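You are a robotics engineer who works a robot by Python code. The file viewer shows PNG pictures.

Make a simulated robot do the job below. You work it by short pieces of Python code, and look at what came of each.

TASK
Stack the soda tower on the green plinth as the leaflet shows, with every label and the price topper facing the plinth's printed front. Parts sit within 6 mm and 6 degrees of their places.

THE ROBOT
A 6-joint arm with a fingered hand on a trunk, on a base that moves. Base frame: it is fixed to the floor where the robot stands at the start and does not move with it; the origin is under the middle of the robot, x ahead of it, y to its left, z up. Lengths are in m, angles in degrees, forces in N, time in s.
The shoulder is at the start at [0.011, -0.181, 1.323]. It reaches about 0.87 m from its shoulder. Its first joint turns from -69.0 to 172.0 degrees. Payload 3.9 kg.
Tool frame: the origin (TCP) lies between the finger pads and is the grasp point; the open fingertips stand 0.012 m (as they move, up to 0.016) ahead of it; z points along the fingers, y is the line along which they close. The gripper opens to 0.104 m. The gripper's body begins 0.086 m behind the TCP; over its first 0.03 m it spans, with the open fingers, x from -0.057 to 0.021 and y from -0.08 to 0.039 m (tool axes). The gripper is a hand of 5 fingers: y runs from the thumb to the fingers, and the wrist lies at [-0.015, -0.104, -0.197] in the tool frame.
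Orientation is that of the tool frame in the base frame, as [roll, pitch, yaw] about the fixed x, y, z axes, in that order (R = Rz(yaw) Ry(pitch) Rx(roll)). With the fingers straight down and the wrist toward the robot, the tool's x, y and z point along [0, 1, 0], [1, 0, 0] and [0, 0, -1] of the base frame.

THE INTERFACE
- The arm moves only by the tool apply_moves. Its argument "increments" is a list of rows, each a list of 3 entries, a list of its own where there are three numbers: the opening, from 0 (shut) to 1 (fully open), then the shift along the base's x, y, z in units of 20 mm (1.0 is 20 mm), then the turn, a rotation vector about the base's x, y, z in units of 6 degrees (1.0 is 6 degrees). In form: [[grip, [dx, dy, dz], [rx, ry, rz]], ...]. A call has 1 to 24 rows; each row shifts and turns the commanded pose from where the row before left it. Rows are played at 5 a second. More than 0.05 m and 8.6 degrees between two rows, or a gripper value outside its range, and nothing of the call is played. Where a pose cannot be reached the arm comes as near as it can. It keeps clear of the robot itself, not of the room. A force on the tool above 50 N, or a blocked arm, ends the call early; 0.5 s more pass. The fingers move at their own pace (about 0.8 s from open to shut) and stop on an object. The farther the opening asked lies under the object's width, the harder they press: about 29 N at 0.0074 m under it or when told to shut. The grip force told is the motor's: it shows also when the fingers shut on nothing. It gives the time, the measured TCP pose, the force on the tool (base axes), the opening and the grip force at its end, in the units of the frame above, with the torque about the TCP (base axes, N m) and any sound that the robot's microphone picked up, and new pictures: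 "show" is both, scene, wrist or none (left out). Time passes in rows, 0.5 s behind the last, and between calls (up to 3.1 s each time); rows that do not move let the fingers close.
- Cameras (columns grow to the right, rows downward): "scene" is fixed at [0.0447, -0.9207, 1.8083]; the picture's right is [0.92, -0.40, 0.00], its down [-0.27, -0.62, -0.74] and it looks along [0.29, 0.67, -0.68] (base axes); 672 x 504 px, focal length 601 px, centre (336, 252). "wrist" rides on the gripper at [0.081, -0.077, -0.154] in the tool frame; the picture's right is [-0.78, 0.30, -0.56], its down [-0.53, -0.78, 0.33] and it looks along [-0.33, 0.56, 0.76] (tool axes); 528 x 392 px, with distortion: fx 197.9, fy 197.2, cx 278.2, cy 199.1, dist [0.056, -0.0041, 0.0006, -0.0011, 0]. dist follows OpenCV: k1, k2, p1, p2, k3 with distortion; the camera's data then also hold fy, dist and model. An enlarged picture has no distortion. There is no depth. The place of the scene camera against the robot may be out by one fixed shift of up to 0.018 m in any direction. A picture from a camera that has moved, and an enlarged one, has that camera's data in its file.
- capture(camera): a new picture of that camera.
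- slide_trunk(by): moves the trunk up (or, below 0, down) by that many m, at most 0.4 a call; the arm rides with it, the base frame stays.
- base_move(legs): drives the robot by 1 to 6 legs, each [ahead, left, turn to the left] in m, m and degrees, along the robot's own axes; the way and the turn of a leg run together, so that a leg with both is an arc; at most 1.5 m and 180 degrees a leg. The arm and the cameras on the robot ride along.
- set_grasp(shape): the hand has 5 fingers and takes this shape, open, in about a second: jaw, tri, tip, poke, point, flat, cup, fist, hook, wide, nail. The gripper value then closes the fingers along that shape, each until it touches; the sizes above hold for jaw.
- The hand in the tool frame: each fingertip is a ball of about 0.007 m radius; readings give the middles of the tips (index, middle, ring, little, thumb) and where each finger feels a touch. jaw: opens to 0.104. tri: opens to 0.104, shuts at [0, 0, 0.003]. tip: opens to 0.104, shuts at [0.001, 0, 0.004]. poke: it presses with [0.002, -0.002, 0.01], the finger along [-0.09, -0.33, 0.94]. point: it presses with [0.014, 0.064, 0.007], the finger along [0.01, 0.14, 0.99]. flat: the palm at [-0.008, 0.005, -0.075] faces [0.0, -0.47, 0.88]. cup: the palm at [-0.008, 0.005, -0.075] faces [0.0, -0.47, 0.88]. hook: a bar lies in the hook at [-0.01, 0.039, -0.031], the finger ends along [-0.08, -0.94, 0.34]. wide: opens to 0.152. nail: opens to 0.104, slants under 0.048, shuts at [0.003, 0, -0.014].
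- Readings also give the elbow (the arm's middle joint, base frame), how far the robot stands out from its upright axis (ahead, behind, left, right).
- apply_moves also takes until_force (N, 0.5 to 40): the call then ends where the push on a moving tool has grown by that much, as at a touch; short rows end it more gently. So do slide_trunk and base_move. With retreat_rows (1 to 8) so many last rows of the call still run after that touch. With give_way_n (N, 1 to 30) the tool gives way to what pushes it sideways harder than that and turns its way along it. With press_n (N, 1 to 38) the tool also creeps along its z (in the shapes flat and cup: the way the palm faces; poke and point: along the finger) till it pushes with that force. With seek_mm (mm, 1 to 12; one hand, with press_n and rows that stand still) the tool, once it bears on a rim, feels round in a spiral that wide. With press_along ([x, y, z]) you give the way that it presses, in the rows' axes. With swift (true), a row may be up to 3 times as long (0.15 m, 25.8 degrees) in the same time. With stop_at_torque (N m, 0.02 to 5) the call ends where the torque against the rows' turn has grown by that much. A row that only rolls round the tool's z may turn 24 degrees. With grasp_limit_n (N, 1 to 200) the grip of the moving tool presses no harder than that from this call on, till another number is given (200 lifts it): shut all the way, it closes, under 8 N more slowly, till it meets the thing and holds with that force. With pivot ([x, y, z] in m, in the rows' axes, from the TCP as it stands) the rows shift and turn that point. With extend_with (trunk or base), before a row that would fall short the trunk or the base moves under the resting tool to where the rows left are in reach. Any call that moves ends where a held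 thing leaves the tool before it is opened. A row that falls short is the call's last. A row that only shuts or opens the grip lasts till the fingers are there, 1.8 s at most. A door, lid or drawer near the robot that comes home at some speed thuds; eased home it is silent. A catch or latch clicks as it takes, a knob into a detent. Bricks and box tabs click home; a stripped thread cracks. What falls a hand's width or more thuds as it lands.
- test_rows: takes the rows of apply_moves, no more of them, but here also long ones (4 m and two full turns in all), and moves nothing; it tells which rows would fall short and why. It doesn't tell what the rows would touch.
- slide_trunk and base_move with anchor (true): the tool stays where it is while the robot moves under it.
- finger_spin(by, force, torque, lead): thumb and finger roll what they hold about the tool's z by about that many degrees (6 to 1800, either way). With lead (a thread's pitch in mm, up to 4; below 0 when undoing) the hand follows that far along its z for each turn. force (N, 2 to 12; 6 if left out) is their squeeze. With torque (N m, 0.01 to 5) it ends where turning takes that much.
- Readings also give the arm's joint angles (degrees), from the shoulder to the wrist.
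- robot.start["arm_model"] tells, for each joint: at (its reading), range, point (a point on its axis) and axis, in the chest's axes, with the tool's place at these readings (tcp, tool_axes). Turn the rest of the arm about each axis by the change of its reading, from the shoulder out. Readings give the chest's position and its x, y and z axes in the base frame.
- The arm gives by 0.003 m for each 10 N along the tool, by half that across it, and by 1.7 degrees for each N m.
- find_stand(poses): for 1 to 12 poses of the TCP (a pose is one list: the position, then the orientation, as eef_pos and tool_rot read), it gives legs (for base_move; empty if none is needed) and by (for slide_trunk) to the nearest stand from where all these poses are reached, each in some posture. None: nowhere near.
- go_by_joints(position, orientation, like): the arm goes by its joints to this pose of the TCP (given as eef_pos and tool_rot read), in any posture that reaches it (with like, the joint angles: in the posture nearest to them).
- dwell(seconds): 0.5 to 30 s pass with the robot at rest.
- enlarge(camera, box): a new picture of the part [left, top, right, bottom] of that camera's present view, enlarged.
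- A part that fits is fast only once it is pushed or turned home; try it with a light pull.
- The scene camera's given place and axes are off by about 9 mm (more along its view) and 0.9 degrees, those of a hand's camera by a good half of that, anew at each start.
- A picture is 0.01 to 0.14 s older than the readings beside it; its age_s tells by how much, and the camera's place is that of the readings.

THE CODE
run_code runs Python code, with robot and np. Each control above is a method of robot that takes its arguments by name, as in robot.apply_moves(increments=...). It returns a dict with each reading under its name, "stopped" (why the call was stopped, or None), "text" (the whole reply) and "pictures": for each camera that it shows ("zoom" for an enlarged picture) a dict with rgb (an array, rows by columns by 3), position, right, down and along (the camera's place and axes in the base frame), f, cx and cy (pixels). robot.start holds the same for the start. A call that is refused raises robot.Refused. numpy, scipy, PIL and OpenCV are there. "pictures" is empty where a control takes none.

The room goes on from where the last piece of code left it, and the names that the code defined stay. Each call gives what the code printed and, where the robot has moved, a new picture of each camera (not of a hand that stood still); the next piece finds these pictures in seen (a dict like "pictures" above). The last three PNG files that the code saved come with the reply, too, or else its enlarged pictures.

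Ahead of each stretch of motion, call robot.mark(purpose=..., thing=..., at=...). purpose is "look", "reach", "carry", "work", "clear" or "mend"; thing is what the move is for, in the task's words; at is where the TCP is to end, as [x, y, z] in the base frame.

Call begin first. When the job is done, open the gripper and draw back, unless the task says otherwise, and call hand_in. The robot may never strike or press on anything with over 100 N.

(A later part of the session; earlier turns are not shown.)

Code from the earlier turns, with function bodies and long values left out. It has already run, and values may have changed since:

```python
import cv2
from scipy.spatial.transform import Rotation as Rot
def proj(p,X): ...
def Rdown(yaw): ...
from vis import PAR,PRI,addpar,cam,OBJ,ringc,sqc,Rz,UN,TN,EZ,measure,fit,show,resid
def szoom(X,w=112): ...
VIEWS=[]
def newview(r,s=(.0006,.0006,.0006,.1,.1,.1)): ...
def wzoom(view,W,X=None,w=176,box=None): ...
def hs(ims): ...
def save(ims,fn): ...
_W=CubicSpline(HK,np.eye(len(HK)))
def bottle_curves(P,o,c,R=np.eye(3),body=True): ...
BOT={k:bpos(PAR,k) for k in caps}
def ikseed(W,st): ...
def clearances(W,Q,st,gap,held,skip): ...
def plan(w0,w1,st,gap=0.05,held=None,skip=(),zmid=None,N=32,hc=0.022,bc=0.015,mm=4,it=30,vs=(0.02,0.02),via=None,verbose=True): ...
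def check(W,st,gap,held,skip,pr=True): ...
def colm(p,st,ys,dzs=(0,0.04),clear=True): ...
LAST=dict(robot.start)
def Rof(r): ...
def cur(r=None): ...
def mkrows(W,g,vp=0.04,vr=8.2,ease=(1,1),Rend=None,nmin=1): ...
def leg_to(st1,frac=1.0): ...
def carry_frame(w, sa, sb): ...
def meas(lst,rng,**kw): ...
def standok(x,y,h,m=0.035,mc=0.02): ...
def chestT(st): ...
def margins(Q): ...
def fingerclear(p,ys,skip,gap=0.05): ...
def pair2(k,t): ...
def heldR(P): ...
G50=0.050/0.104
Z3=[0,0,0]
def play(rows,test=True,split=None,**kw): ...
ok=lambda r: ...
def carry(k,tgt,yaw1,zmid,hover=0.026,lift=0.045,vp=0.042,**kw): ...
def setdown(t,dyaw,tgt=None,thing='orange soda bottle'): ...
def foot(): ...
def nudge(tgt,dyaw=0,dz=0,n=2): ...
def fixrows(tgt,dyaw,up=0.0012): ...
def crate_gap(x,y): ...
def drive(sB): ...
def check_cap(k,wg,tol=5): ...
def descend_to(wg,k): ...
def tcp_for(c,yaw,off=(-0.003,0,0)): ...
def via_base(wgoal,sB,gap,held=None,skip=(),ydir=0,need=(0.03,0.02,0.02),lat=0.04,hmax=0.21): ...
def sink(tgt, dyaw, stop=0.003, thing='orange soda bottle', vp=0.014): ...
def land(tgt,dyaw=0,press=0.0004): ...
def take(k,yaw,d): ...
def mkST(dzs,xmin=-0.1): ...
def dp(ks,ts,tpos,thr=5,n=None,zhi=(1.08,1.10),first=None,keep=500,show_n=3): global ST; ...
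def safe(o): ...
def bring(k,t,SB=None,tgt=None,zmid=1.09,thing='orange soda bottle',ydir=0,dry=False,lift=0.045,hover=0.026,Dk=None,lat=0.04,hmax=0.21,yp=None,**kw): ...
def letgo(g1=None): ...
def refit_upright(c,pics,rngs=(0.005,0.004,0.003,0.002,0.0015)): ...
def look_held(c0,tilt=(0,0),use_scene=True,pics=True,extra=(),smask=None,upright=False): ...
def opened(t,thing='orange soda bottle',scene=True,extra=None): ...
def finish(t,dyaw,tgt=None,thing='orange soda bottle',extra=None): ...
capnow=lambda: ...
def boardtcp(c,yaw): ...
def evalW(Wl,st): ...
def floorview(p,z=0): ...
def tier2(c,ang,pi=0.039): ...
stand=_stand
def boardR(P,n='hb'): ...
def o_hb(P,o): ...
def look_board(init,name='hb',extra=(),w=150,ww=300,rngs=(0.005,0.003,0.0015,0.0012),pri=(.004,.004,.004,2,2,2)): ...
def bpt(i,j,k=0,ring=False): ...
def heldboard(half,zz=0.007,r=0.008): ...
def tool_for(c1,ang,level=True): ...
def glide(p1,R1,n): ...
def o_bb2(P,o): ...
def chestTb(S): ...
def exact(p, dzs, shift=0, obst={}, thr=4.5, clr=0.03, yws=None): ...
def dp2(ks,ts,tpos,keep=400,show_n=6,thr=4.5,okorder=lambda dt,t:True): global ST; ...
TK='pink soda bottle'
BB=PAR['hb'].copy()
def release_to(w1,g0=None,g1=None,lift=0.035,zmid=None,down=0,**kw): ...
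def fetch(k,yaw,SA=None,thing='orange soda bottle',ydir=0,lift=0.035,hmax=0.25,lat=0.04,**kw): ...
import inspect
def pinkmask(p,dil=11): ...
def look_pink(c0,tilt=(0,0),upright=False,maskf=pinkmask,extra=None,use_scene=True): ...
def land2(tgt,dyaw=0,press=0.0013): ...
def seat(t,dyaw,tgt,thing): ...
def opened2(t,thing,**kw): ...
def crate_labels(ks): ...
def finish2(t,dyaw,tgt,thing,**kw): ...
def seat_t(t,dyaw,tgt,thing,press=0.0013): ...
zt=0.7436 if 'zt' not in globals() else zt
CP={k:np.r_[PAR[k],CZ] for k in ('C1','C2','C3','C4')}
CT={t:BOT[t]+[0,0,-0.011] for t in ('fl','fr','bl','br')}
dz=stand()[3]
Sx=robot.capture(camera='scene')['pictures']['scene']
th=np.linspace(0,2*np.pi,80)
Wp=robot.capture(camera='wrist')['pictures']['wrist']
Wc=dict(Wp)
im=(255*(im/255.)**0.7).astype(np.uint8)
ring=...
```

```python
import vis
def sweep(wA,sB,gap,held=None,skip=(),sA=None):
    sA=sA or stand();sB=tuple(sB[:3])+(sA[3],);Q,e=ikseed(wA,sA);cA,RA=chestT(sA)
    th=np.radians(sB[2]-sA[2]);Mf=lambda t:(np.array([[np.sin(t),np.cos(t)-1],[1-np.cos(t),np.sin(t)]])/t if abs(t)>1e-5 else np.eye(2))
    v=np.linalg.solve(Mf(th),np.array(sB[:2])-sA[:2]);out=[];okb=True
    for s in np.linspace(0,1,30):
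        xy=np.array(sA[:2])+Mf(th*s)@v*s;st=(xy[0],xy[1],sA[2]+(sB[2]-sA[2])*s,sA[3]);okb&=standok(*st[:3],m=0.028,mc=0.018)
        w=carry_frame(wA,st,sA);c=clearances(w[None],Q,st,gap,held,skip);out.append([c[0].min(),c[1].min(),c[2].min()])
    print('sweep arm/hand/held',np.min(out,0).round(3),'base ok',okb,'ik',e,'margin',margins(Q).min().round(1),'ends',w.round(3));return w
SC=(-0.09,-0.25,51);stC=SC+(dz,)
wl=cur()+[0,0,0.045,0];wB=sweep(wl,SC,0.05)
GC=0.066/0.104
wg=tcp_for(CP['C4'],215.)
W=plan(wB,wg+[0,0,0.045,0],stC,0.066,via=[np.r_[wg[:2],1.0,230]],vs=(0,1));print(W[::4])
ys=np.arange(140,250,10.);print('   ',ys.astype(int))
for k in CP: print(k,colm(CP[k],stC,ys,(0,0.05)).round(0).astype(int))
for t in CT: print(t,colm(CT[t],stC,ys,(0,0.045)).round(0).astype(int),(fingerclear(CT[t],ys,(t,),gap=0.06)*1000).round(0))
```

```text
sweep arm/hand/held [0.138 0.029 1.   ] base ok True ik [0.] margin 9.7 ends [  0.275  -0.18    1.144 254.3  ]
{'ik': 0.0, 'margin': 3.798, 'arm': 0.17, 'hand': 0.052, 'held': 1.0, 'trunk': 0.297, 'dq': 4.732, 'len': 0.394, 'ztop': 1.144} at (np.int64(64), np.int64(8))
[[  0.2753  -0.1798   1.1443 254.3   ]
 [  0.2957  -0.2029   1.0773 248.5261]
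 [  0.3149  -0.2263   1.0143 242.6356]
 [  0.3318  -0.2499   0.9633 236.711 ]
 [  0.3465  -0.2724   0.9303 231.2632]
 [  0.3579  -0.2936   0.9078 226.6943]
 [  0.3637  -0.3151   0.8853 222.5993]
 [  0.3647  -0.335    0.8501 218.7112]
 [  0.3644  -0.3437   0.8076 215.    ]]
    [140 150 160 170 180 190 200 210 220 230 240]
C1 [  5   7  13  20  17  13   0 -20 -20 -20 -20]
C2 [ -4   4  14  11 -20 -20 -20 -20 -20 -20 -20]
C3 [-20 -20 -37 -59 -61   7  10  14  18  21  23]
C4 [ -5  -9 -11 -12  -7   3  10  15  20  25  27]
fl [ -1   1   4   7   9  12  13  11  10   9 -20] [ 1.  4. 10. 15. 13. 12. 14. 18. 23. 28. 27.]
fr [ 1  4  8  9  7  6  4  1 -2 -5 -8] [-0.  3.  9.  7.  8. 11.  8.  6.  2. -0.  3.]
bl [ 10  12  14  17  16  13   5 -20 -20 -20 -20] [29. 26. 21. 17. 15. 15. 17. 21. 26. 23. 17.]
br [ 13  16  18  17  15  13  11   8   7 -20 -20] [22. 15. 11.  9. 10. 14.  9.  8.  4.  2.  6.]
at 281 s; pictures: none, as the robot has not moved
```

```python
TC='yellow collar'
def yelmask(p,dil=11):
    hsv=cv2.cvtColor(p['rgb'],cv2.COLOR_RGB2HSV);m=cv2.dilate(((hsv[...,1]>70)&(hsv[...,2]>35)&(hsv[...,0]>18)&(hsv[...,0]<38)).astype(np.uint8),np.ones((dil,dil),np.uint8))
    return lambda uv,X:m[np.clip(uv[:,1].astype(int),0,m.shape[0]-1),np.clip(uv[:,0].astype(int),0,m.shape[1]-1)]>0
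def colR(P): return Rot.from_rotvec(np.radians([P['hc'][3],P['hc'][4],0])).as_matrix()
OBJ['hc']=lambda P,o:[(X,T,D*0,N,k) for X,T,D,N,k in ringc(P['hc'][:3],*P['cdim'],R=colR(P),bottom=False,far=True)+ringc(P['hc'][:3],*P['cdim'],R=colR(P))[2:3]]
def check_col(k):
    Wp=robot.capture(camera='wrist')['pictures']['wrist'];newview(LAST);c=np.r_[PAR[k],zt+0.016]
    p=wzoom(VIEWS[-1],Wp,c,110);addpar('hc',np.r_[c,0,0],[.006,.006,.0002,.01,.01])
    for rng in (0.006,0.003,0.0015): O=meas([(p,k,yelmask(p,15))],rng);PRI[k]=(c[:2].copy(),np.array([.006,.006]));fit(O,[k],it=2)
    d=PAR[k]-c[:2];print('collar off (mm)',(d*1000).round(1),len(O[0]['idx']),np.median(np.abs(resid(O[0],PAR))));save(show(p,[k],O,s=1),'b.png');return d
y=208.;wg=tcp_for(CP['C4'],y)
robot.mark(purpose='clear',thing=TK,at=wl[:3].tolist())
r=play(mkrows(np.vstack([cur(),cur()+[0,0,0.015,0],wl]),lambda s:G50+(GC-G50)*max(0,s-0.6)/0.4,vp=0.025))
if ok(r):
    robot.mark(purpose='reach',thing=TC,at=wg[:3].tolist())
    r=drive(SC)
if ok(r):
    W=plan(cur(),wg+[0,0,0.04,0],stand(),0.066,via=[np.r_[wg[:2],1.0,230]],vs=(0,1));r=play(mkrows(W,GC,vp=0.045))
    if ok(r): d=check_col('C4')
```

```text
pos [0.3932, 0.1682, 1.1434] rot [-179.8, 0.1, -96.9] F [0.7, 0.3, 0.2] gap 0.0652 0.1 base [0.0425, 0.0431, 59.9] chest [0.0295, 0.0118, 1.3497] t 282.4  
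   > joints allow a turn about the tool's z of: [20.0, 0.0]
pos [0.2762, -0.1823, 1.1427] rot [-179.9, -0.3, -105.6] F [-0.3, -0.4, 0.7] gap 0.0656 0.0 base [-0.0934, -0.2539, 51.3] chest [-0.1076, -0.2802, 1.3499] t 285.4  
gaps 0.348 0.2
{'ik': 0.0, 'margin': 3.959, 'arm': 0.165, 'hand': 0.047, 'held': 1.0, 'trunk': 0.298, 'dq': 5.052, 'len': 0.393, 'ztop': 1.143} at (np.int64(50), np.int64(8))
pos [0.3634, -0.3433, 0.8032] rot [179.9, 0.0, -152.1] F [-0.1, -1.1, 0.7] gap 0.0656 0.0 base [-0.0934, -0.2538, 51.3] chest [-0.1064, -0.2829, 1.349] t 287.9  
   > joints allow a turn about the tool's z of: [30.0, -80.0]
collar off (mm) [-0.3 -2.3] 80 0.6226407029914844
at 288 s; pictures: scene, wrist, b.png
```

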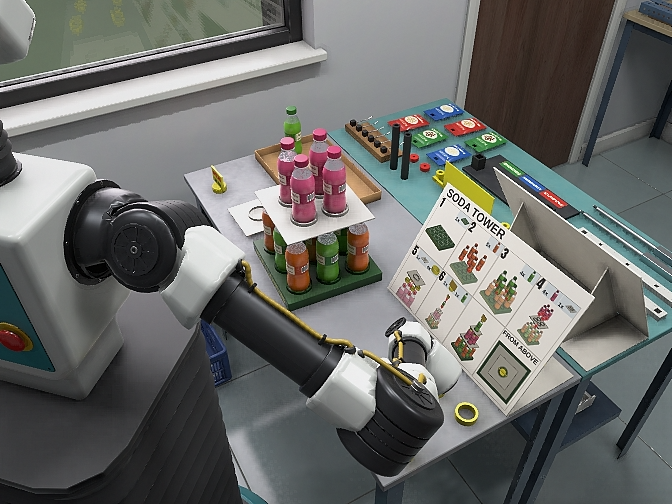

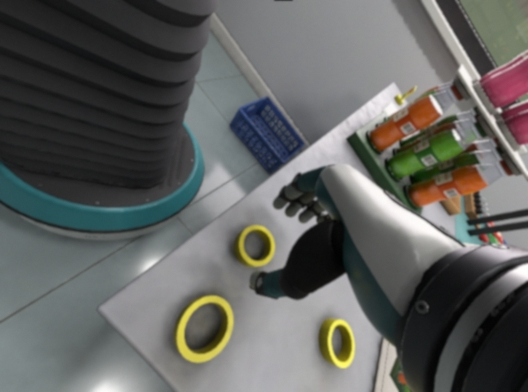

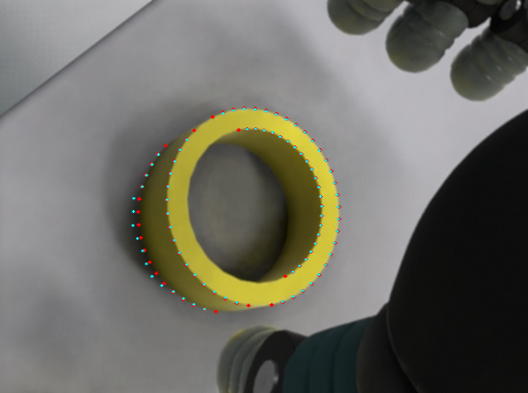

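```python
ims=[]
for t in ('fl','fr','bl','br'):
    p=szoom(BOT[t]-[0,0,0.02]);addpar('held',np.r_[BOT[t],0,0],[.003,.003,.0003,.03,.03])
    for rng in (0.003,0.0015): O=meas([(p,'heldcap')],rng);fit(O,['held'],it=2)
    print(t,'scene cap - BOT',((PAR['held'][:3]-BOT[t])*1000).round(1))
pt=szoom(np.array([0.293,0.552,0.78]));TOPS=pt;save(hs([szoom(BB[:3]+[0,0,0.1],140)['rgb'],pt['rgb']]),'a.png')
print(LAST['text'].split('fingertips:')[1].split('\n')[0])
def take_col(k,yaw,z=0.763):
    wg=tcp_for(np.r_[PAR[k],z],yaw);c0=cur()
    W=np.array([c0,np.r_[wg[:2],c0[2]-0.012,wg[3]],wg])
    return play(mkrows(W,GC,vp=0.016)+[[0,Z3,Z3]],grasp_limit_n=9)
r=take_col('C4',y)
```

```text
fl scene cap - BOT [0.  0.2 0. ]
fr scene cap - BOT [-0.   0.1  0. ]
bl scene cap - BOT [0.2 0.  0. ]
br scene cap - BOT [0.1 0.  0. ]
 [[0.0062, 0.0409, 0.0043], [-0.0107, 0.04, 0.0039], [-0.0287, 0.0399, 0.0007], [-0.0433, 0.0421, -0.0124], [0.0004, -0.0412, 0.0031]]
pos [0.3641, -0.3464, 0.7622] rot [179.9, 0.0, -152.0] F [-0.1, 0.4, 1.2] gap 0.0337 8.9 base [-0.0934, -0.2538, 51.3] chest [-0.1064, -0.2829, 1.349] t 291.0  
   > touch: [[0.0031, 0.0192, 0.0042], [-0.0096, 0.0185, 0.0036], -, -, [-0.0006, -0.0218, 0.0036]]
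   > joints allow a turn about the tool's z of: [240.0, -100.0]
at 291 s; pictures: scene, wrist, a.png
```

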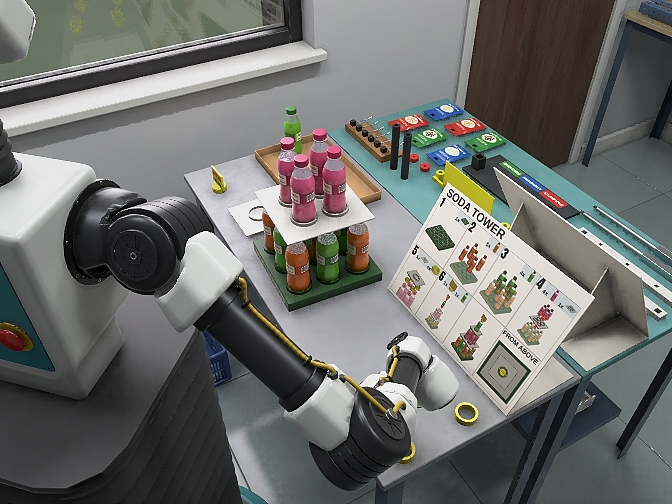

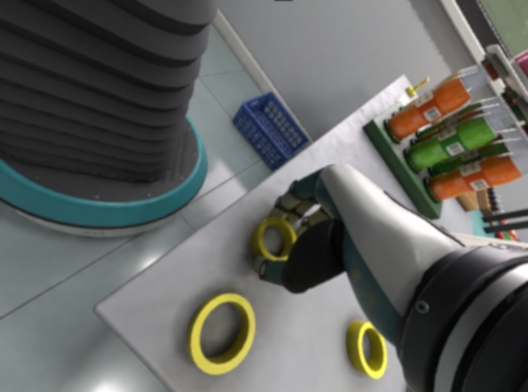

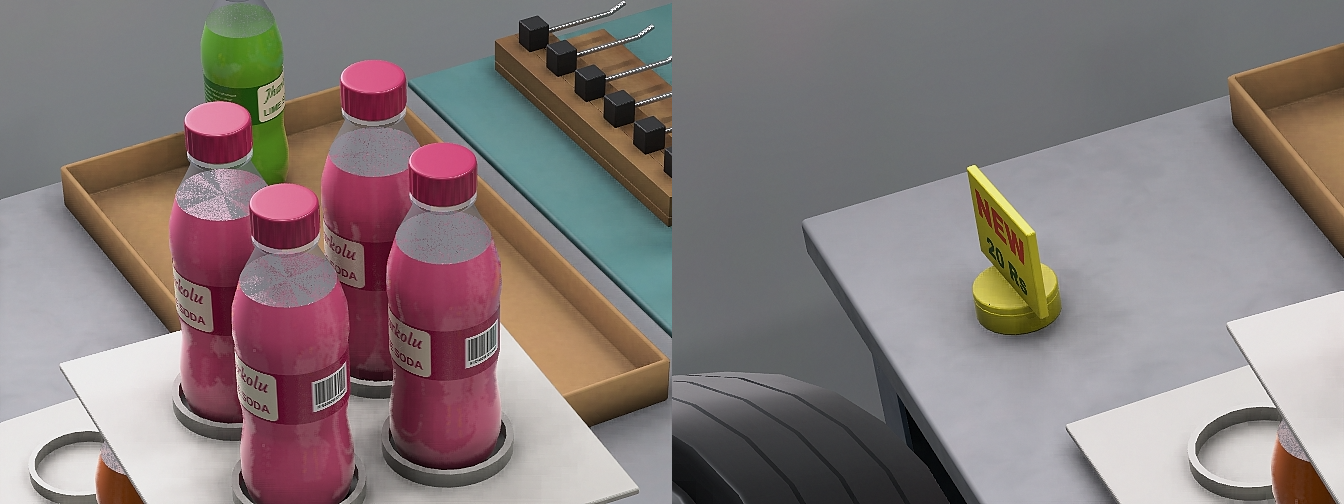

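```python
print(LAST['text'].split('fingertips:')[1].split('\n')[0])
def look_col(c0,tilt=(0,0),cap=None,use_scene=False,sz=0.002,st=2.5,w=88):
    Wp=robot.capture(camera='wrist')['pictures']['wrist'];newview(LAST,(.001,.001,.001,.15,.15,.15));vn=VIEWS[-1][0]
    wh=wzoom(VIEWS[-1],Wp,c0-[0,0,0.012],w);RO=[];ims=[];names=['hc']
    if cap is not None:
        ref=[]
        for t in ('fl','fr','bl','br'):
            OBJ['cap_'+t]=lambda P,o,t=t:bottle_curves(P,o,BOT[t],np.eye(3),body=False)
            p=wh if t==cap else wzoom(VIEWS[-1],Wp,BOT[t],110);ym=yelmask(p,9);pm=pinkmask(p,9)
            if t==cap or t not in COLLARED: ref.append((p,'cap_'+t,lambda uv,X,ym=ym,pm=pm:pm(uv,X)&~ym(uv,X)))
        ref.append((wzoom(VIEWS[-1],Wp,BB[:3],300),'bb2'))
        for rng in (0.003,0.0015): RO=meas(ref,rng,thr=3);fit(RO,[vn],it=2)
        names.append('cap_'+cap)
    lst=[(wh,'hc',yelmask(wh,11))]
    if use_scene: sh=szoom(c0);lst.append((sh,'hc',yelmask(sh,9)))
    res=[]
    for dx,dy in [(0,0),(2.5,0),(-2.5,0),(0,2.5),(0,-2.5)]:
        addpar('hc',np.r_[c0+np.array([dx,dy,0])/1000,tilt],[.004,.004,sz,st,st],np.r_[c0,tilt])
        for rng in (0.003,0.002,0.0012): HO=meas(lst,rng,thr=4);fit(HO,['hc'],it=2)
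        res.append((sum(np.exp(-resid(o,PAR)**2/2).sum() for o in HO),PAR['hc'].copy()))
    res.sort(key=lambda e:-e[0]);PAR['hc']=res[0][1];HO=meas(lst,0.001,thr=4);sd=fit(HO+RO,['hc']+([vn] if RO else []),it=3)
    print('collar',PAR['hc'],'rel',Rof(LAST).T@(PAR['hc'][:3]-LAST['eef_pos']),'res',[(len(o['idx']),round(float(np.median(np.abs(resid(o,PAR)))),2)) for o in HO+RO],'view',PAR[vn][:3],'sd',sd['hc'])
    ims=[show(wh,names,HO+RO,s=1)]
    if use_scene: ims.append(show(sh,names,HO,s=1)[56:448,100:572])
    save(hs(ims),'a.png');return wh
COLLARED=set()
wh=look_col(np.r_[PAR['C4'],zt+0.016],sz=0.0005,st=1)
HELD_COL=np.array([[-0.003+0.016*np.cos(a),0.016*np.sin(a),0.009,0.009] for a in np.arange(0,6.28,0.785)])
def plan_col(t,yp,hover=0.008,zmid=1.15):
    rel=Rof(LAST).T@(PAR['hc'][:3]-LAST['eef_pos']);top=BOT[t]+[0,0,0.016+hover]
    wh_=np.r_[top-Rdown(yp)@rel,yp];c0=cur();c0[3]=(c0[3]-stand()[2]+90)%360+stand()[2]-90
    W=plan(c0+[0,0,0.03,0],wh_+[0,0,0.012,0],stand(),0.045,HELD_COL,(),via=[np.r_[(c0[:2]+wh_[:2])/2,zmid-0.05,(c0[3]+yp)/2],np.r_[wh_[:2]*0.8+c0[:2]*0.2,zmid,yp]],it=60,vs=(1,0),verbose=False,bc=0.018)
    o=check(W,stand(),0.045,HELD_COL,());print(W[::4]);return np.vstack([c0,W,wh_]),o
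W,o=plan_col('fr',188.);print(W[-1])
```

```text
[[0.0057, 0.0226, 0.0046], [-0.0122, 0.0234, 0.0039], [-0.0287, 0.0158, 0.0005], [-0.0429, 0.0189, -0.0122], [0.0012, -0.0269, 0.0028]]
collar [ 0.3695 -0.3444  0.7593 -0.3406 -0.0584] rel [-0.0057 -0.0008  0.0029] res [(53, 0.33)] view [0. 0. 0.] sd [0.0001 0.0002 0.0004 0.3236 0.4494]
{'ik': 0.0, 'margin': 3.769, 'arm': 0.15, 'hand': 0.02, 'held': 0.019, 'trunk': 0.149, 'dq': 5.229, 'len': 0.582, 'ztop': 1.14} at (np.int64(87), np.int64(3))
[[  0.3641  -0.3464   0.7922 208.    ]
 [  0.3691  -0.3237   0.8411 205.7459]
 [  0.3799  -0.2712   0.8905 203.3326]
 [  0.3899  -0.2126   0.942  200.5233]
 [  0.3981  -0.1526   0.9939 197.4577]
 [  0.4043  -0.0922   1.0447 194.3264]
 [  0.408   -0.0314   1.0926 191.2733]
 [  0.4061   0.0299   1.1306 188.7503]
 [  0.3897   0.0921   1.14   188.    ]]
[  0.3897   0.0921   1.128  188.    ]
at 291 s; pictures: a.png
```

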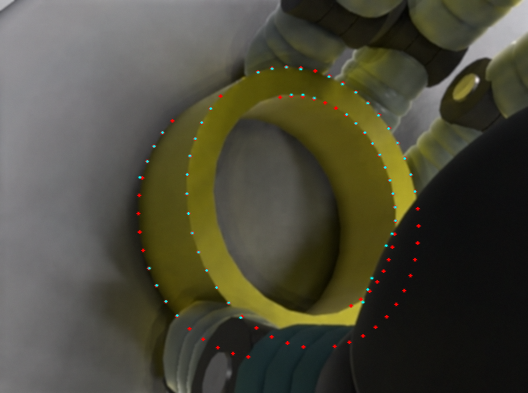

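```python
def colnow(): return np.array(LAST['eef_pos'])+Rof(LAST)@CREL
def carry_col(t,W,o):
    global CREL
    assert safe(o)
    CREL=Rof(LAST).T@(PAR['hc'][:3]-LAST['eef_pos'])
    robot.mark(purpose='carry',thing=TC,at=(W[-1,:3]-[0,0,0.036]).tolist())
    r=play(mkrows(W,0,vp=0.04))
    if ok(r):
        look_col(colnow(),cap=t,use_scene=True,sz=0.0015,st=1.5);print('bottom centre - cap top (mm)',((PAR['hc'][:3]-colR(PAR)[:,2]*0.016-BOT[t])*1000).round(1))
    return r
r=carry_col('fr',W,o)
```

```text
pos [0.3914, 0.0923, 1.1272] rot [-179.9, 0.1, -172.1] F [1.4, -0.3, 0.2] gap 0.0328 8.9 base [-0.0934, -0.2538, 51.3] chest [-0.1071, -0.2779, 1.3491] t 295.6  
   > touch: [[0.0032, 0.0179, 0.0037], [-0.0103, 0.0186, 0.0039], -, -, [-0.0001, -0.0223, 0.0032]]
   > joints allow a turn about the tool's z of: [50.0, -20.0]
collar [ 0.3965  0.0922  1.1244 -0.8163  0.0739] rel [-0.005  -0.0008  0.0028] res [(55, 0.36), (32, 0.19), (27, 0.34), (35, 0.46), (21, 0.26), (165, 0.59)] view [0.0003 0.0002 0.0002] sd [0.0001 0.0002 0.0002 0.3013 0.3874]
bottom centre - cap top (mm) [ 1.  -0.1  7.4]
at 296 s; pictures: scene, wrist, a.png
```

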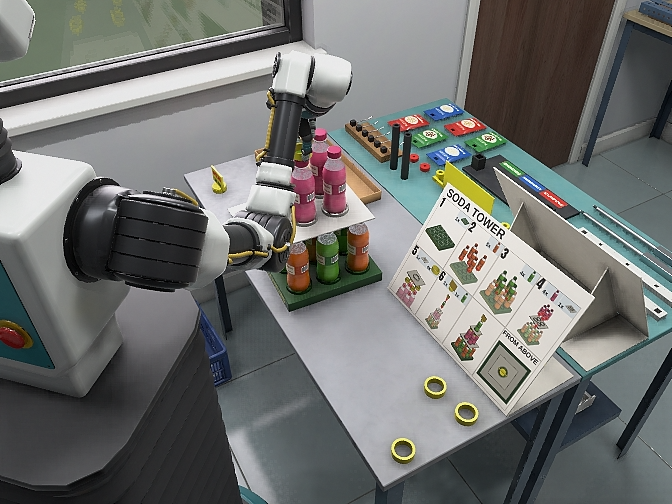

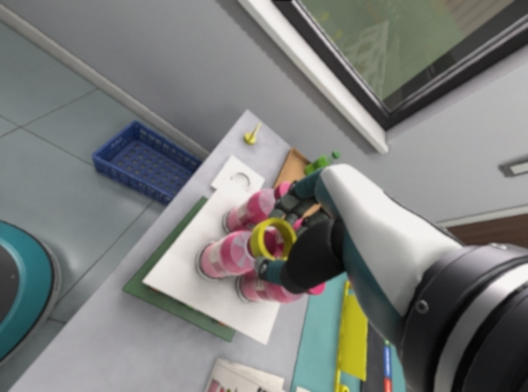

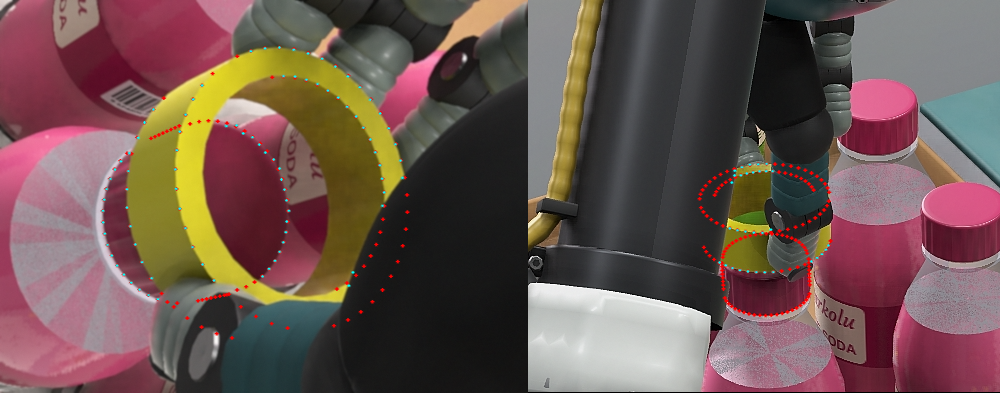

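```python
hh=np.arange(0.024,0.05,0.002);print([(round(h,3),round(float(_W(h)@PAR['prof']),4)) for h in hh])
def lower_col(t,depth=0.026,slow=7):
    b=PAR['hc'][:3]-colR(PAR)[:,2]*0.016;e=BOT[t][:2]-b[:2];assert np.linalg.norm(e)<0.005
    h=b[2]-BOT[t][2];tot=h+depth
    steps=[np.r_[e,-max(0.0,min(h-0.005,0.003))]];left=tot+steps[0][2];n=int(np.ceil(left/0.005));steps+=[np.array([0,0,-left/n])]*n+[np.array([0,0,-0.0015])]*slow
    z0=LAST['eef_pos'][2]
    r=play([[0,(s/0.02).tolist(),Z3] for s in steps],until_force=2.0)
    print('collar bottom below the cap top (mm)',round((z0-r['eef_pos'][2]-h)*1000,1));return r
r=lower_col('fr')
look_col(colnow(),cap='fr',use_scene=True,sz=0.0015,st=1.5);print('bottom centre - cap top (mm)',((PAR['hc'][:3]-colR(PAR)[:,2]*0.016-BOT['fr'])*1000).round(1))
```

```text
[(np.float64(0.024), 0.0152), (np.float64(0.026), 0.0159), (np.float64(0.028), 0.0167), (np.float64(0.03), 0.0175), (np.float64(0.032), 0.0183), (np.float64(0.034), 0.0191), (np.float64(0.036), 0.0198), (np.float64(0.038), 0.0206), (np.float64(0.04), 0.0214), (np.float64(0.042), 0.0221), (np.float64(0.044), 0.0228), (np.float64(0.046), 0.0235), (np.float64(0.048), 0.0241)]
pos [0.3899, 0.0925, 1.0877] rot [-179.8, 0.1, -172.1] F [0.5, 0.1, 0.4] gap 0.0324 8.8 base [-0.0934, -0.2538, 51.3] chest [-0.1072, -0.2779, 1.3491] t 299.1 STOP stopped in row 15: the force on the tool changed by as much as was asked; the commanded pose now lies on the row's line, as far along as the tool got
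   > touch: [[0.0029, 0.0179, 0.0045], [-0.0098, 0.0172, 0.0046], -, -, [-0.0007, -0.0232, 0.0029]]
   > joints allow a turn about the tool's z of: [50.0, -30.0]
   > stopped in row 15: the force on the tool changed by as much as was asked; the commanded pose now lies on the row's line, as far along as the tool got
collar bottom below the cap top (mm) 32.1
collar [ 0.3956  0.0921  1.085  -0.6371 -0.4555] rel [-0.0056 -0.0012  0.0027] res [(34, 0.29), (24, 0.22), (17, 0.39), (24, 0.88), (21, 0.29), (150, 0.36)] view [0.0007 0.0005 0.    ] sd [0.0001 0.0001 0.0002 0.3483 0.3758]
bottom centre - cap top (mm) [  0.3  -0.2 -32. ]
at 299 s; pictures: scene, wrist, a.png
```

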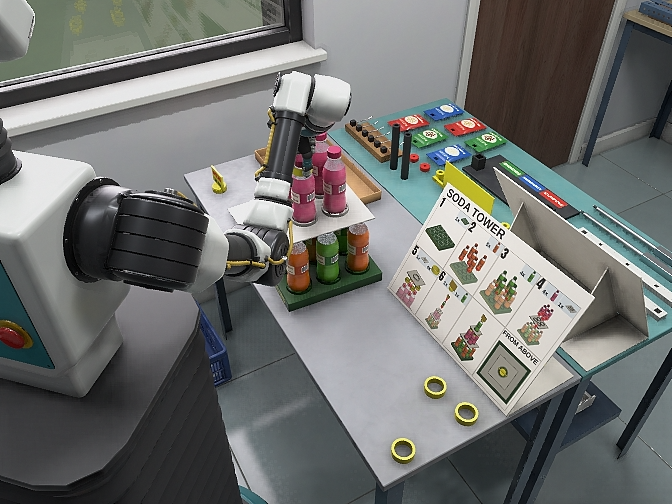

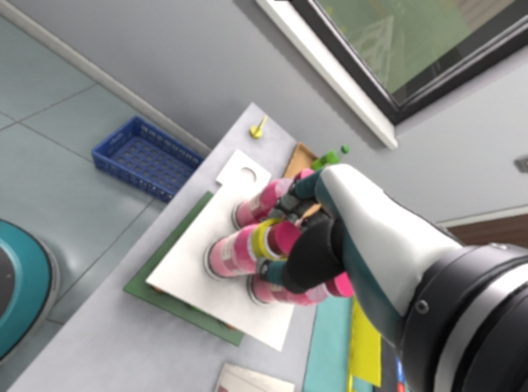

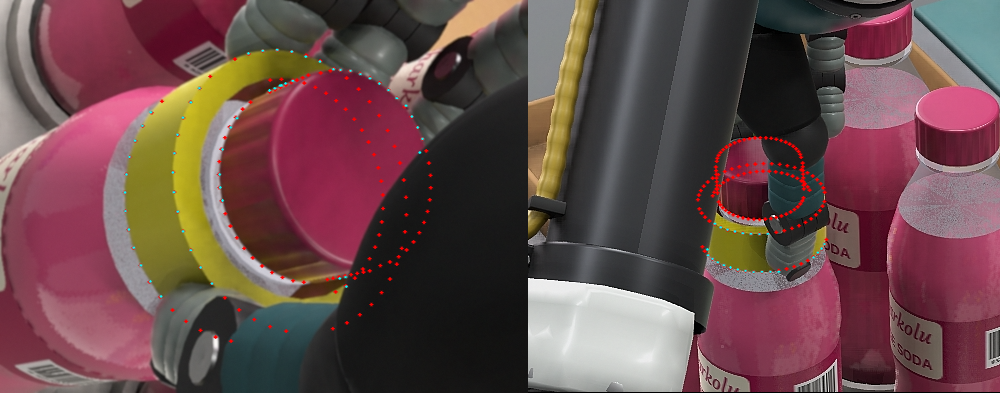

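```python
G54=0.054/0.104
def fixyaw(c0):
    c0=c0.copy();h=stand()[2];c0[3]=(c0[3]-h+90)%360+h-90;return c0
def leave_col(t,w1,g1=None,via=None,thing=TC,at=None,dry=False,vs=(1,1),**kw):
    g1=g1 or GC;c0=cur();up=np.r_[c0[:2],BOT[t][2]+0.034,c0[3]]
    W=plan(up,w1,stand(),0.066,None,(),via=via,verbose=False,hc=0.02,vs=vs,it=50,**kw);o=check(W,stand(),0.066,None,());print(W[::4])
    assert o['arm']>0.015 and o['hand']>0.012 and o['margin']>2.5 and o['ik']<0.001,'path not safe'
    if dry: return
    robot.mark(purpose='clear',thing=TC,at=up[:3].tolist())
    r=play(letgo(G54));COLLARED.add(t)
    if not ok(r): return r
    rows=mkrows(np.vstack([c0,c0+[0,0,0.015,0],W]),lambda s:G54+(g1-G54)*np.clip((s-0.3)*2,0,1),vp=0.04,vr=8.4)
    rows=[[G54,[0,0,0.4],Z3],[G54,[0,0,0.9],Z3]]+mkrows(np.vstack([c0+[0,0,0.026,0],W]),lambda s:G54+(g1-G54)*np.clip((s-0.3)*2,0,1),vp=0.042,vr=8.4,ease=(1,1))
    robot.mark(purpose='reach',thing=thing,at=list(at if at is not None else w1[:3]-[0,0,0.04]))
    return play(rows)
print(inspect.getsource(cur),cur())
y=210.;wg=tcp_for(np.r_[PAR['C3']+[-0.0003,-0.0023],0.763],y)
r=leave_col('fr',wg+[0,0,0.04,0],via=[np.r_[0.39,0.0,1.13,192],np.r_[wg[:2]+[0,0.05],0.88,y]])
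if ok(r): d=check_col('C3')
```

```text
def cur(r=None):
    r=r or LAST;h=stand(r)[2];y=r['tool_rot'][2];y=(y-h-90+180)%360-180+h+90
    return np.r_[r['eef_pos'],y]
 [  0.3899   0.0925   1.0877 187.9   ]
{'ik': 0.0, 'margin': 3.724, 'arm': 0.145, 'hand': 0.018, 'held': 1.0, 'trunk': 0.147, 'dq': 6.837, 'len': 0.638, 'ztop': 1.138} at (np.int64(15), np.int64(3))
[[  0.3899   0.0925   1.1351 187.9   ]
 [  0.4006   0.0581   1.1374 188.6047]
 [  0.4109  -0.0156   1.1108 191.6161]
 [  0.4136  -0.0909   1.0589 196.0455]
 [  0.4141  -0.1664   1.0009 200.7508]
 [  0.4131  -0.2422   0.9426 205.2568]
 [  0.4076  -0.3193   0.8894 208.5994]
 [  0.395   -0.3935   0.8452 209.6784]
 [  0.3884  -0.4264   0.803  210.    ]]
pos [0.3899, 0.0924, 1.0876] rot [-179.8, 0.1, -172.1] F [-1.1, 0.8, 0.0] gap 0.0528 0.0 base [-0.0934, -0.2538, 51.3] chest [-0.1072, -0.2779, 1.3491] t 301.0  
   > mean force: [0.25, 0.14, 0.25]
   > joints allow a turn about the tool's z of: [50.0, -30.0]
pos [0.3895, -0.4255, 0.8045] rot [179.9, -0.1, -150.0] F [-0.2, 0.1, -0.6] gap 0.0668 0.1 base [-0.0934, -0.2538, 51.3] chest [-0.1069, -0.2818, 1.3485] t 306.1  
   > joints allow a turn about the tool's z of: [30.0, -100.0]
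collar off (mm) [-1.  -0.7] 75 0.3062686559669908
at 306 s; pictures: scene, wrist, b.png
```

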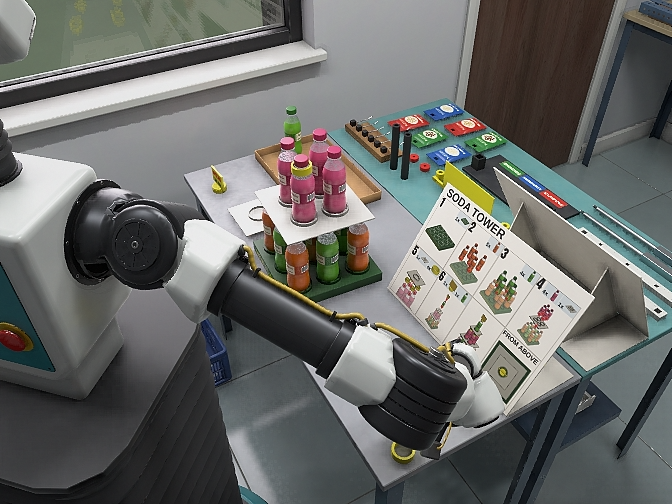

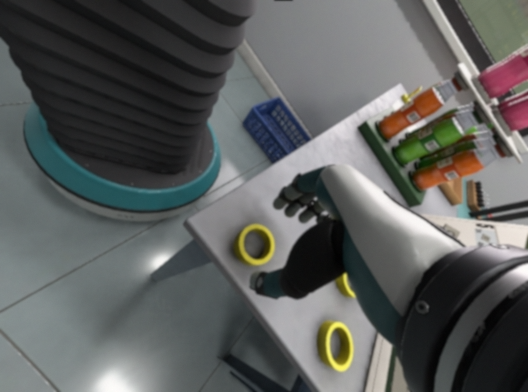

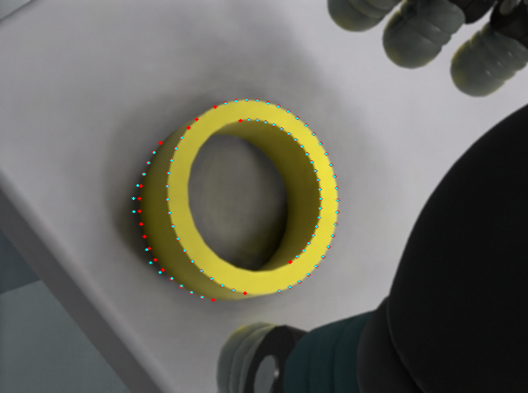

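```python
def take_col(k,yaw,z=0.763):
    wg=tcp_for(np.r_[PAR[k],z],yaw,off=(-0.0045,-0.0005,0));c0=cur()
    W=np.array([c0,np.r_[wg[:2],c0[2]-0.012,wg[3]],wg])
    return play(mkrows(W,GC,vp=0.016)+[[0,Z3,Z3]],grasp_limit_n=9)
def do_col(k,t,y,yp):
    r=take_col(k,y)
    if not ok(r): return
    look_col(np.r_[PAR[k],zt+0.016],sz=0.0005,st=1)
    rel=Rof(LAST).T@(PAR['hc'][:3]-LAST['eef_pos'])
    if abs(rel[0]+0.005)>0.004 or abs(rel[1])>0.004 or np.abs(PAR['hc'][3:]).max()>2.5: print('look first');return
    W,o=plan_col(t,yp)
    if not safe(o): print('not safe');return
    return carry_col(t,W,o)
r=do_col('C3','fl',y,212.)
```

```text
pos [0.384, -0.425, 0.7617] rot [-179.9, 0.1, -149.9] F [0.4, 0.5, 0.0] gap 0.0341 6.5 base [-0.0934, -0.2538, 51.3] chest [-0.107, -0.2818, 1.3485] t 308.9  
   > touch: [[0.0033, 0.0178, 0.0038], [-0.0106, 0.0195, 0.0039], -, -, [0.0008, -0.0215, 0.0025]]
   > joints allow a turn about the tool's z of: [50.0, -90.0]
collar [ 0.3926 -0.4234  0.7594 -0.3327  0.039 ] rel [-0.0082 -0.003   0.0023] res [(44, 0.25)] view [0. 0. 0.] sd [0.0001 0.0003 0.0004 0.3124 0.5906]
{'ik': 0.0, 'margin': 3.729, 'arm': 0.143, 'hand': 0.02, 'held': 0.02, 'trunk': 0.18, 'dq': 6.79, 'len': 0.724, 'ztop': 1.141} at (np.int64(80), np.int64(3))
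[[  0.384   -0.425    0.7917 210.1   ]
 [  0.3912  -0.3928   0.839  209.6761]
 [  0.4061  -0.3195   0.8879 208.7662]
 [  0.418   -0.2402   0.9439 206.613 ]
 [  0.4273  -0.1606   1.0025 203.9029]
 [  0.4346  -0.0806   1.0605 201.3414]
 [  0.437    0.0004   1.1124 199.9493]
 [  0.4212   0.0841   1.1396 203.2091]
 [  0.3836   0.167    1.1395 212.    ]]
pos [0.3846, 0.1673, 1.1264] rot [180.0, -0.2, -148.2] F [0.0, -0.5, 0.1] gap 0.0313 9.3 base [-0.0934, -0.2538, 51.3] chest [-0.1076, -0.2755, 1.3498] t 314.4  
   > touch: [[0.0034, 0.0164, 0.0043], [-0.0108, 0.0182, 0.0039], -, -, [-0.001, -0.0235, 0.004]]
   > joints allow a turn about the tool's z of: [70.0, -20.0]
collar [ 0.3935  0.169   1.1241 -0.6908  0.7102] rel [-0.0085 -0.0032  0.0023] res [(48, 0.24), (10, 0.13), (34, 0.59), (52, 0.73), (33, 0.46), (167, 0.42)] view [-0.0008  0.0007  0.0002] sd [0.0001 0.0002 0.0002 0.2724 0.4656]
bottom centre - cap top (mm) [1.1 0.  6.9]
at 314 s; pictures: scene, wrist, a.png
```

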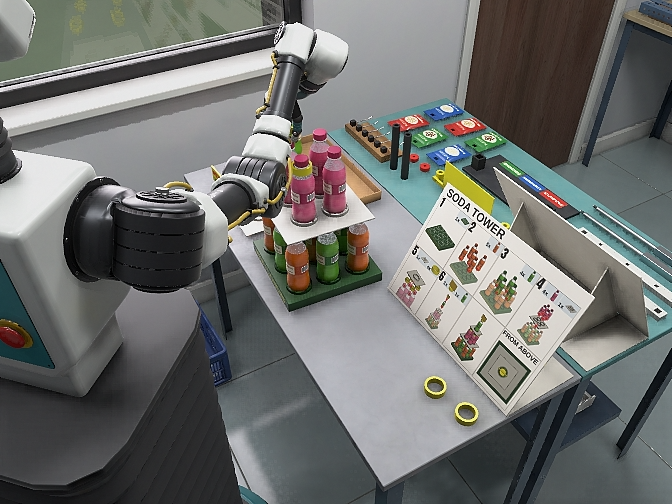

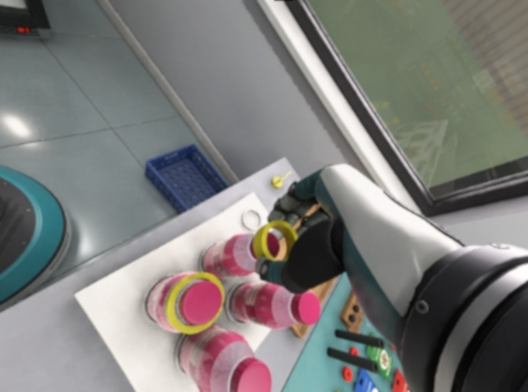

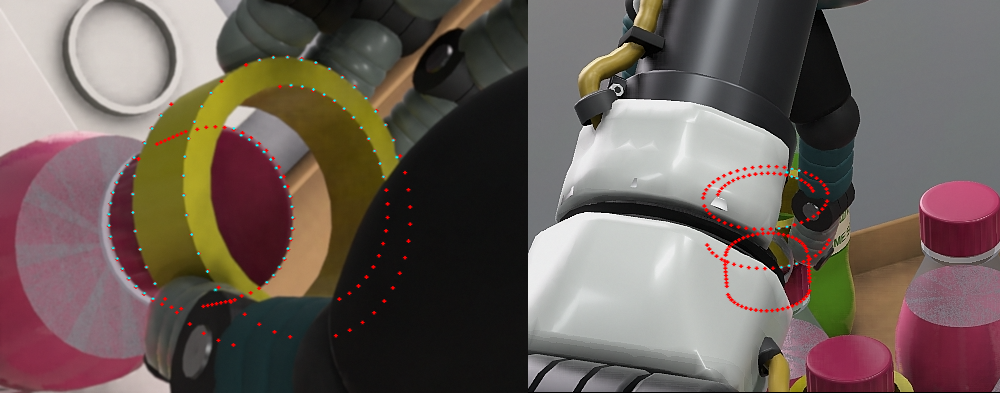

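```python
def seat_col(t):
    r=lower_col(t,depth=0.029,slow=4)
    look_col(colnow(),cap=t,use_scene=True,sz=0.0015,st=1.5);print('bottom centre - cap top (mm)',((PAR['hc'][:3]-colR(PAR)[:,2]*0.016-BOT[t])*1000).round(1));return r
r=seat_col('fl')
```

```text
pos [0.3841, 0.1671, 1.0877] rot [180.0, -0.2, -148.1] F [-0.3, -0.7, 0.2] gap 0.0317 9.5 base [-0.0934, -0.2538, 51.3] chest [-0.1077, -0.2754, 1.3498] t 317.4 STOP stopped in row 12: the force on the tool changed by as much as was asked; the commanded pose now lies on the row's line, as far along as the tool got
   > touch: [[0.0018, 0.0168, 0.0044], [-0.01, 0.0178, 0.0038], -, -, [-0.0008, -0.0216, 0.0034]]
   > joints allow a turn about the tool's z of: [70.0, -20.0]
   > stopped in row 12: the force on the tool changed by as much as was asked; the commanded pose now lies on the row's line, as far along as the tool got
collar bottom below the cap top (mm) 31.8
collar [ 0.3924  0.1689  1.0853 -0.2718  0.3316] rel [-0.008  -0.0029  0.0024] res [(32, 0.19), (8, 0.17), (23, 0.28), (60, 0.35), (23, 0.55), (151, 0.56)] view [-0.0003 -0.0009 -0.0007] sd [0.0001 0.0002 0.0003 0.3114 0.4341]
bottom centre - cap top (mm) [  0.1  -0.  -31.9]
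at 317 s; pictures: scene, wrist, a.png
```

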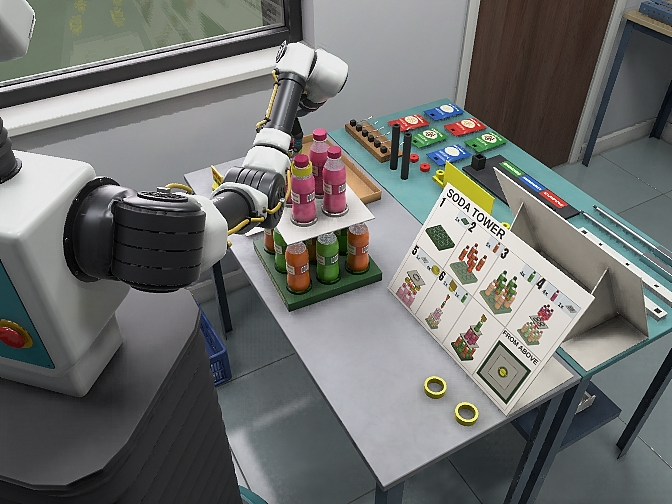

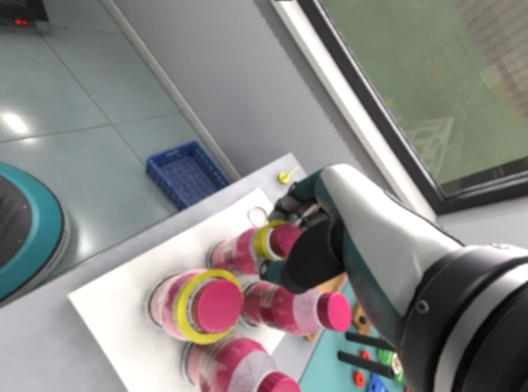

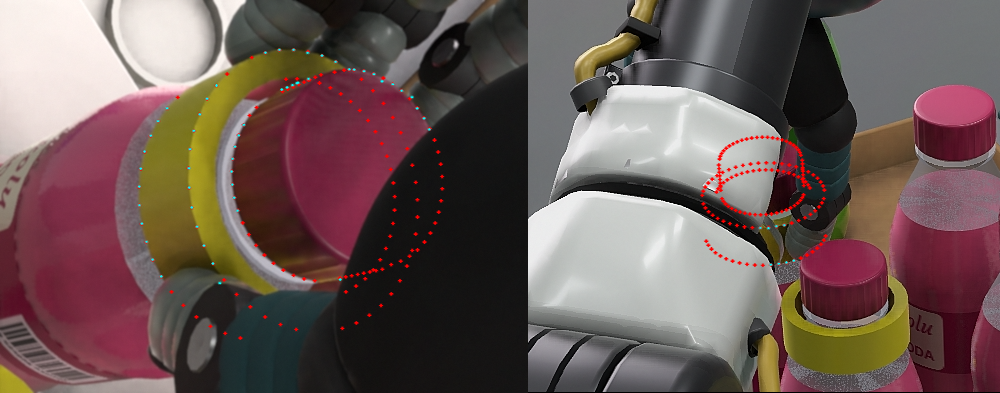

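```python
G54=0.057/0.104
y=163.;wg=tcp_for(np.r_[PAR['C2']+[-0.0005,-0.001],0.763],y)
print(fingerclear(wg[:3],[y],('table',),gap=0.066))
r=leave_col('fl',wg+[0,0,0.04,0],via=[np.r_[0.42,0.02,1.135,200],np.r_[wg[:2]+[-0.03,0.05],0.9,y+3]])
if ok(r): d=check_col('C2')
```

```text
[0.0222]
{'ik': 0.0, 'margin': 3.912, 'arm': 0.134, 'hand': 0.017, 'held': 1.0, 'trunk': 0.175, 'dq': 7.284, 'len': 0.711, 'ztop': 1.141} at (np.int64(22), np.int64(3))
[[  0.3841   0.1671   1.1352 211.9   ]
 [  0.397    0.1314   1.1411 204.8488]
 [  0.4249   0.0493   1.1346 198.1386]
 [  0.4505  -0.0392   1.0946 192.1255]
 [  0.4733  -0.1264   1.0393 186.3407]
 [  0.495   -0.2128   0.9803 180.5717]
 [  0.5157  -0.2965   0.9208 174.7603]
 [  0.5336  -0.37     0.8618 168.8927]
 [  0.5413  -0.4017   0.803  163.    ]]
pos [0.3841, 0.1669, 1.0877] rot [180.0, -0.2, -148.2] F [-0.6, 0.2, -0.3] gap 0.0561 0.1 base [-0.0934, -0.2538, 51.3] chest [-0.1077, -0.2755, 1.3498] t 319.4  
   > mean force: [0.12, 0.2, 0.1]
   > joints allow a turn about the tool's z of: [70.0, -20.0]
pos [0.5396, -0.4012, 0.8042] rot [-179.6, -0.2, 163.4] F [0.5, -0.1, -0.7] gap 0.0651 0.1 base [-0.0934, -0.2538, 51.3] chest [-0.1065, -0.2827, 1.3497] t 324.7  
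   > joints allow a turn about the tool's z of: [10.0, -30.0]
collar off (mm) [-0.5 -0.5] 78 0.2560673524752196
at 325 s; pictures: scene, wrist, b.png
```

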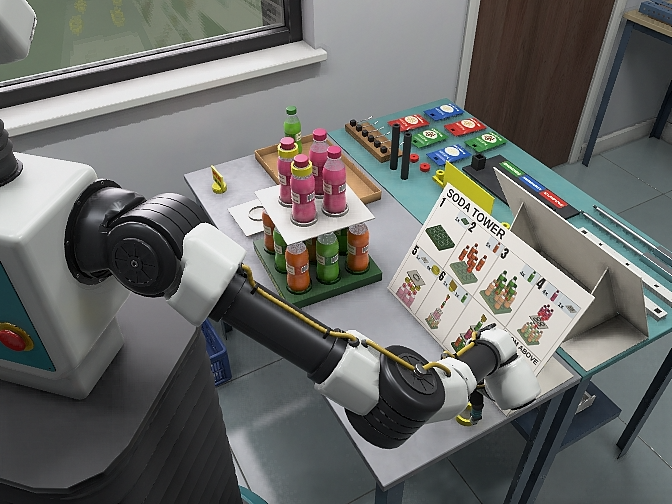

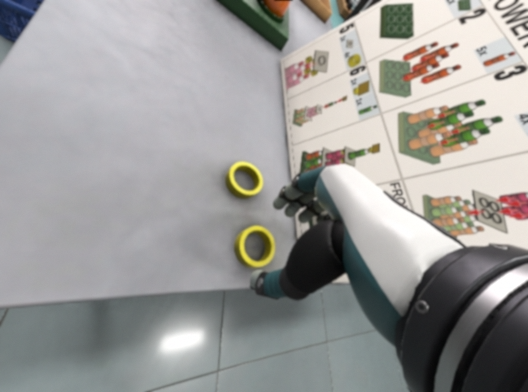

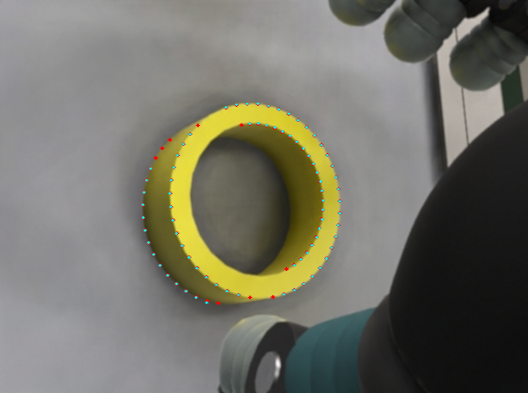

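```python
a=robot.enlarge(camera='wrist',box=[275,30,385,112])['pictures']['zoom']['rgb'];b=robot.enlarge(camera='wrist',box=[285,90,395,172])['pictures']['zoom']['rgb']
save(hs([np.rot90(a),np.rot90(b)]),'c.png')
def take_col(k,yaw,z=0.763):
    wg=tcp_for(np.r_[PAR[k],z],yaw,off=(-0.0025,-0.0005,0));c0=cur()
    W=np.array([c0,np.r_[wg[:2],c0[2]-0.012,wg[3]],wg])
    return play(mkrows(W,GC,vp=0.016)+[[0,Z3,Z3]],grasp_limit_n=9)
r=do_col('C2','br',y,153.)
```

```text
pos [0.5433, -0.401, 0.762] rot [179.8, 0.2, 162.9] F [-0.2, -1.1, 0.1] gap 0.0357 9.2 base [-0.0934, -0.2538, 51.3] chest [-0.1065, -0.2826, 1.3497] t 327.4  
   > touch: [[0.0061, 0.0195, 0.0044], [-0.0083, 0.0188, 0.0046], -, -, [-0.0006, -0.0227, 0.0027]]
   > joints allow a turn about the tool's z of: [20.0, -10.0]
collar [ 0.5446 -0.403   0.7594 -0.0612  0.0179] rel [-0.0018 -0.0016  0.0026] res [(65, 0.35)] view [0. 0. 0.] sd [0.0002 0.0001 0.0003 0.4326 0.3233]
{'ik': 0.0, 'margin': 3.983, 'arm': 0.127, 'hand': 0.02, 'held': 0.018, 'trunk': 0.158, 'dq': 6.602, 'len': 0.629, 'ztop': 1.14} at (np.int64(30), np.int64(8))
[[  0.5433  -0.401    0.792  162.9   ]
 [  0.5405  -0.376    0.8413 161.9975]
 [  0.5338  -0.3181   0.8905 161.0331]
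 [  0.5259  -0.2523   0.9399 159.9293]
 [  0.5173  -0.1849   0.9894 158.6619]
 [  0.5083  -0.1169   1.0381 157.2646]
 [  0.4988  -0.0485   1.0851 155.7734]
 [  0.4876   0.0216   1.1248 154.2814]
 [  0.4713   0.0971   1.1399 153.    ]]
pos [0.4718, 0.0966, 1.1273] rot [-179.9, -0.1, 152.9] F [-0.2, -0.3, 0.3] gap 0.0321 9.0 base [-0.0934, -0.2538, 51.3] chest [-0.107, -0.2764, 1.349] t 332.5  
   > touch: [[0.0061, 0.0189, 0.004], [-0.0072, 0.0196, 0.0045], -, -, [-0.0009, -0.0233, 0.0031]]
   > joints allow a turn about the tool's z of: [120.0, -70.0]
collar [ 0.4713  0.095   1.1232 -0.7584 -0.4714] rel [-0.0003 -0.0017  0.0041] res [(60, 0.34), (63, 0.19), (60, 0.45), (33, 0.35), (168, 0.35)] view [-0.0004  0.001  -0.0002] sd [0.0001 0.0001 0.0002 0.3481 0.2739]
bottom centre - cap top (mm) [-0.9 -0.   6. ]
at 333 s; pictures: scene, wrist, c.png, a.png
```

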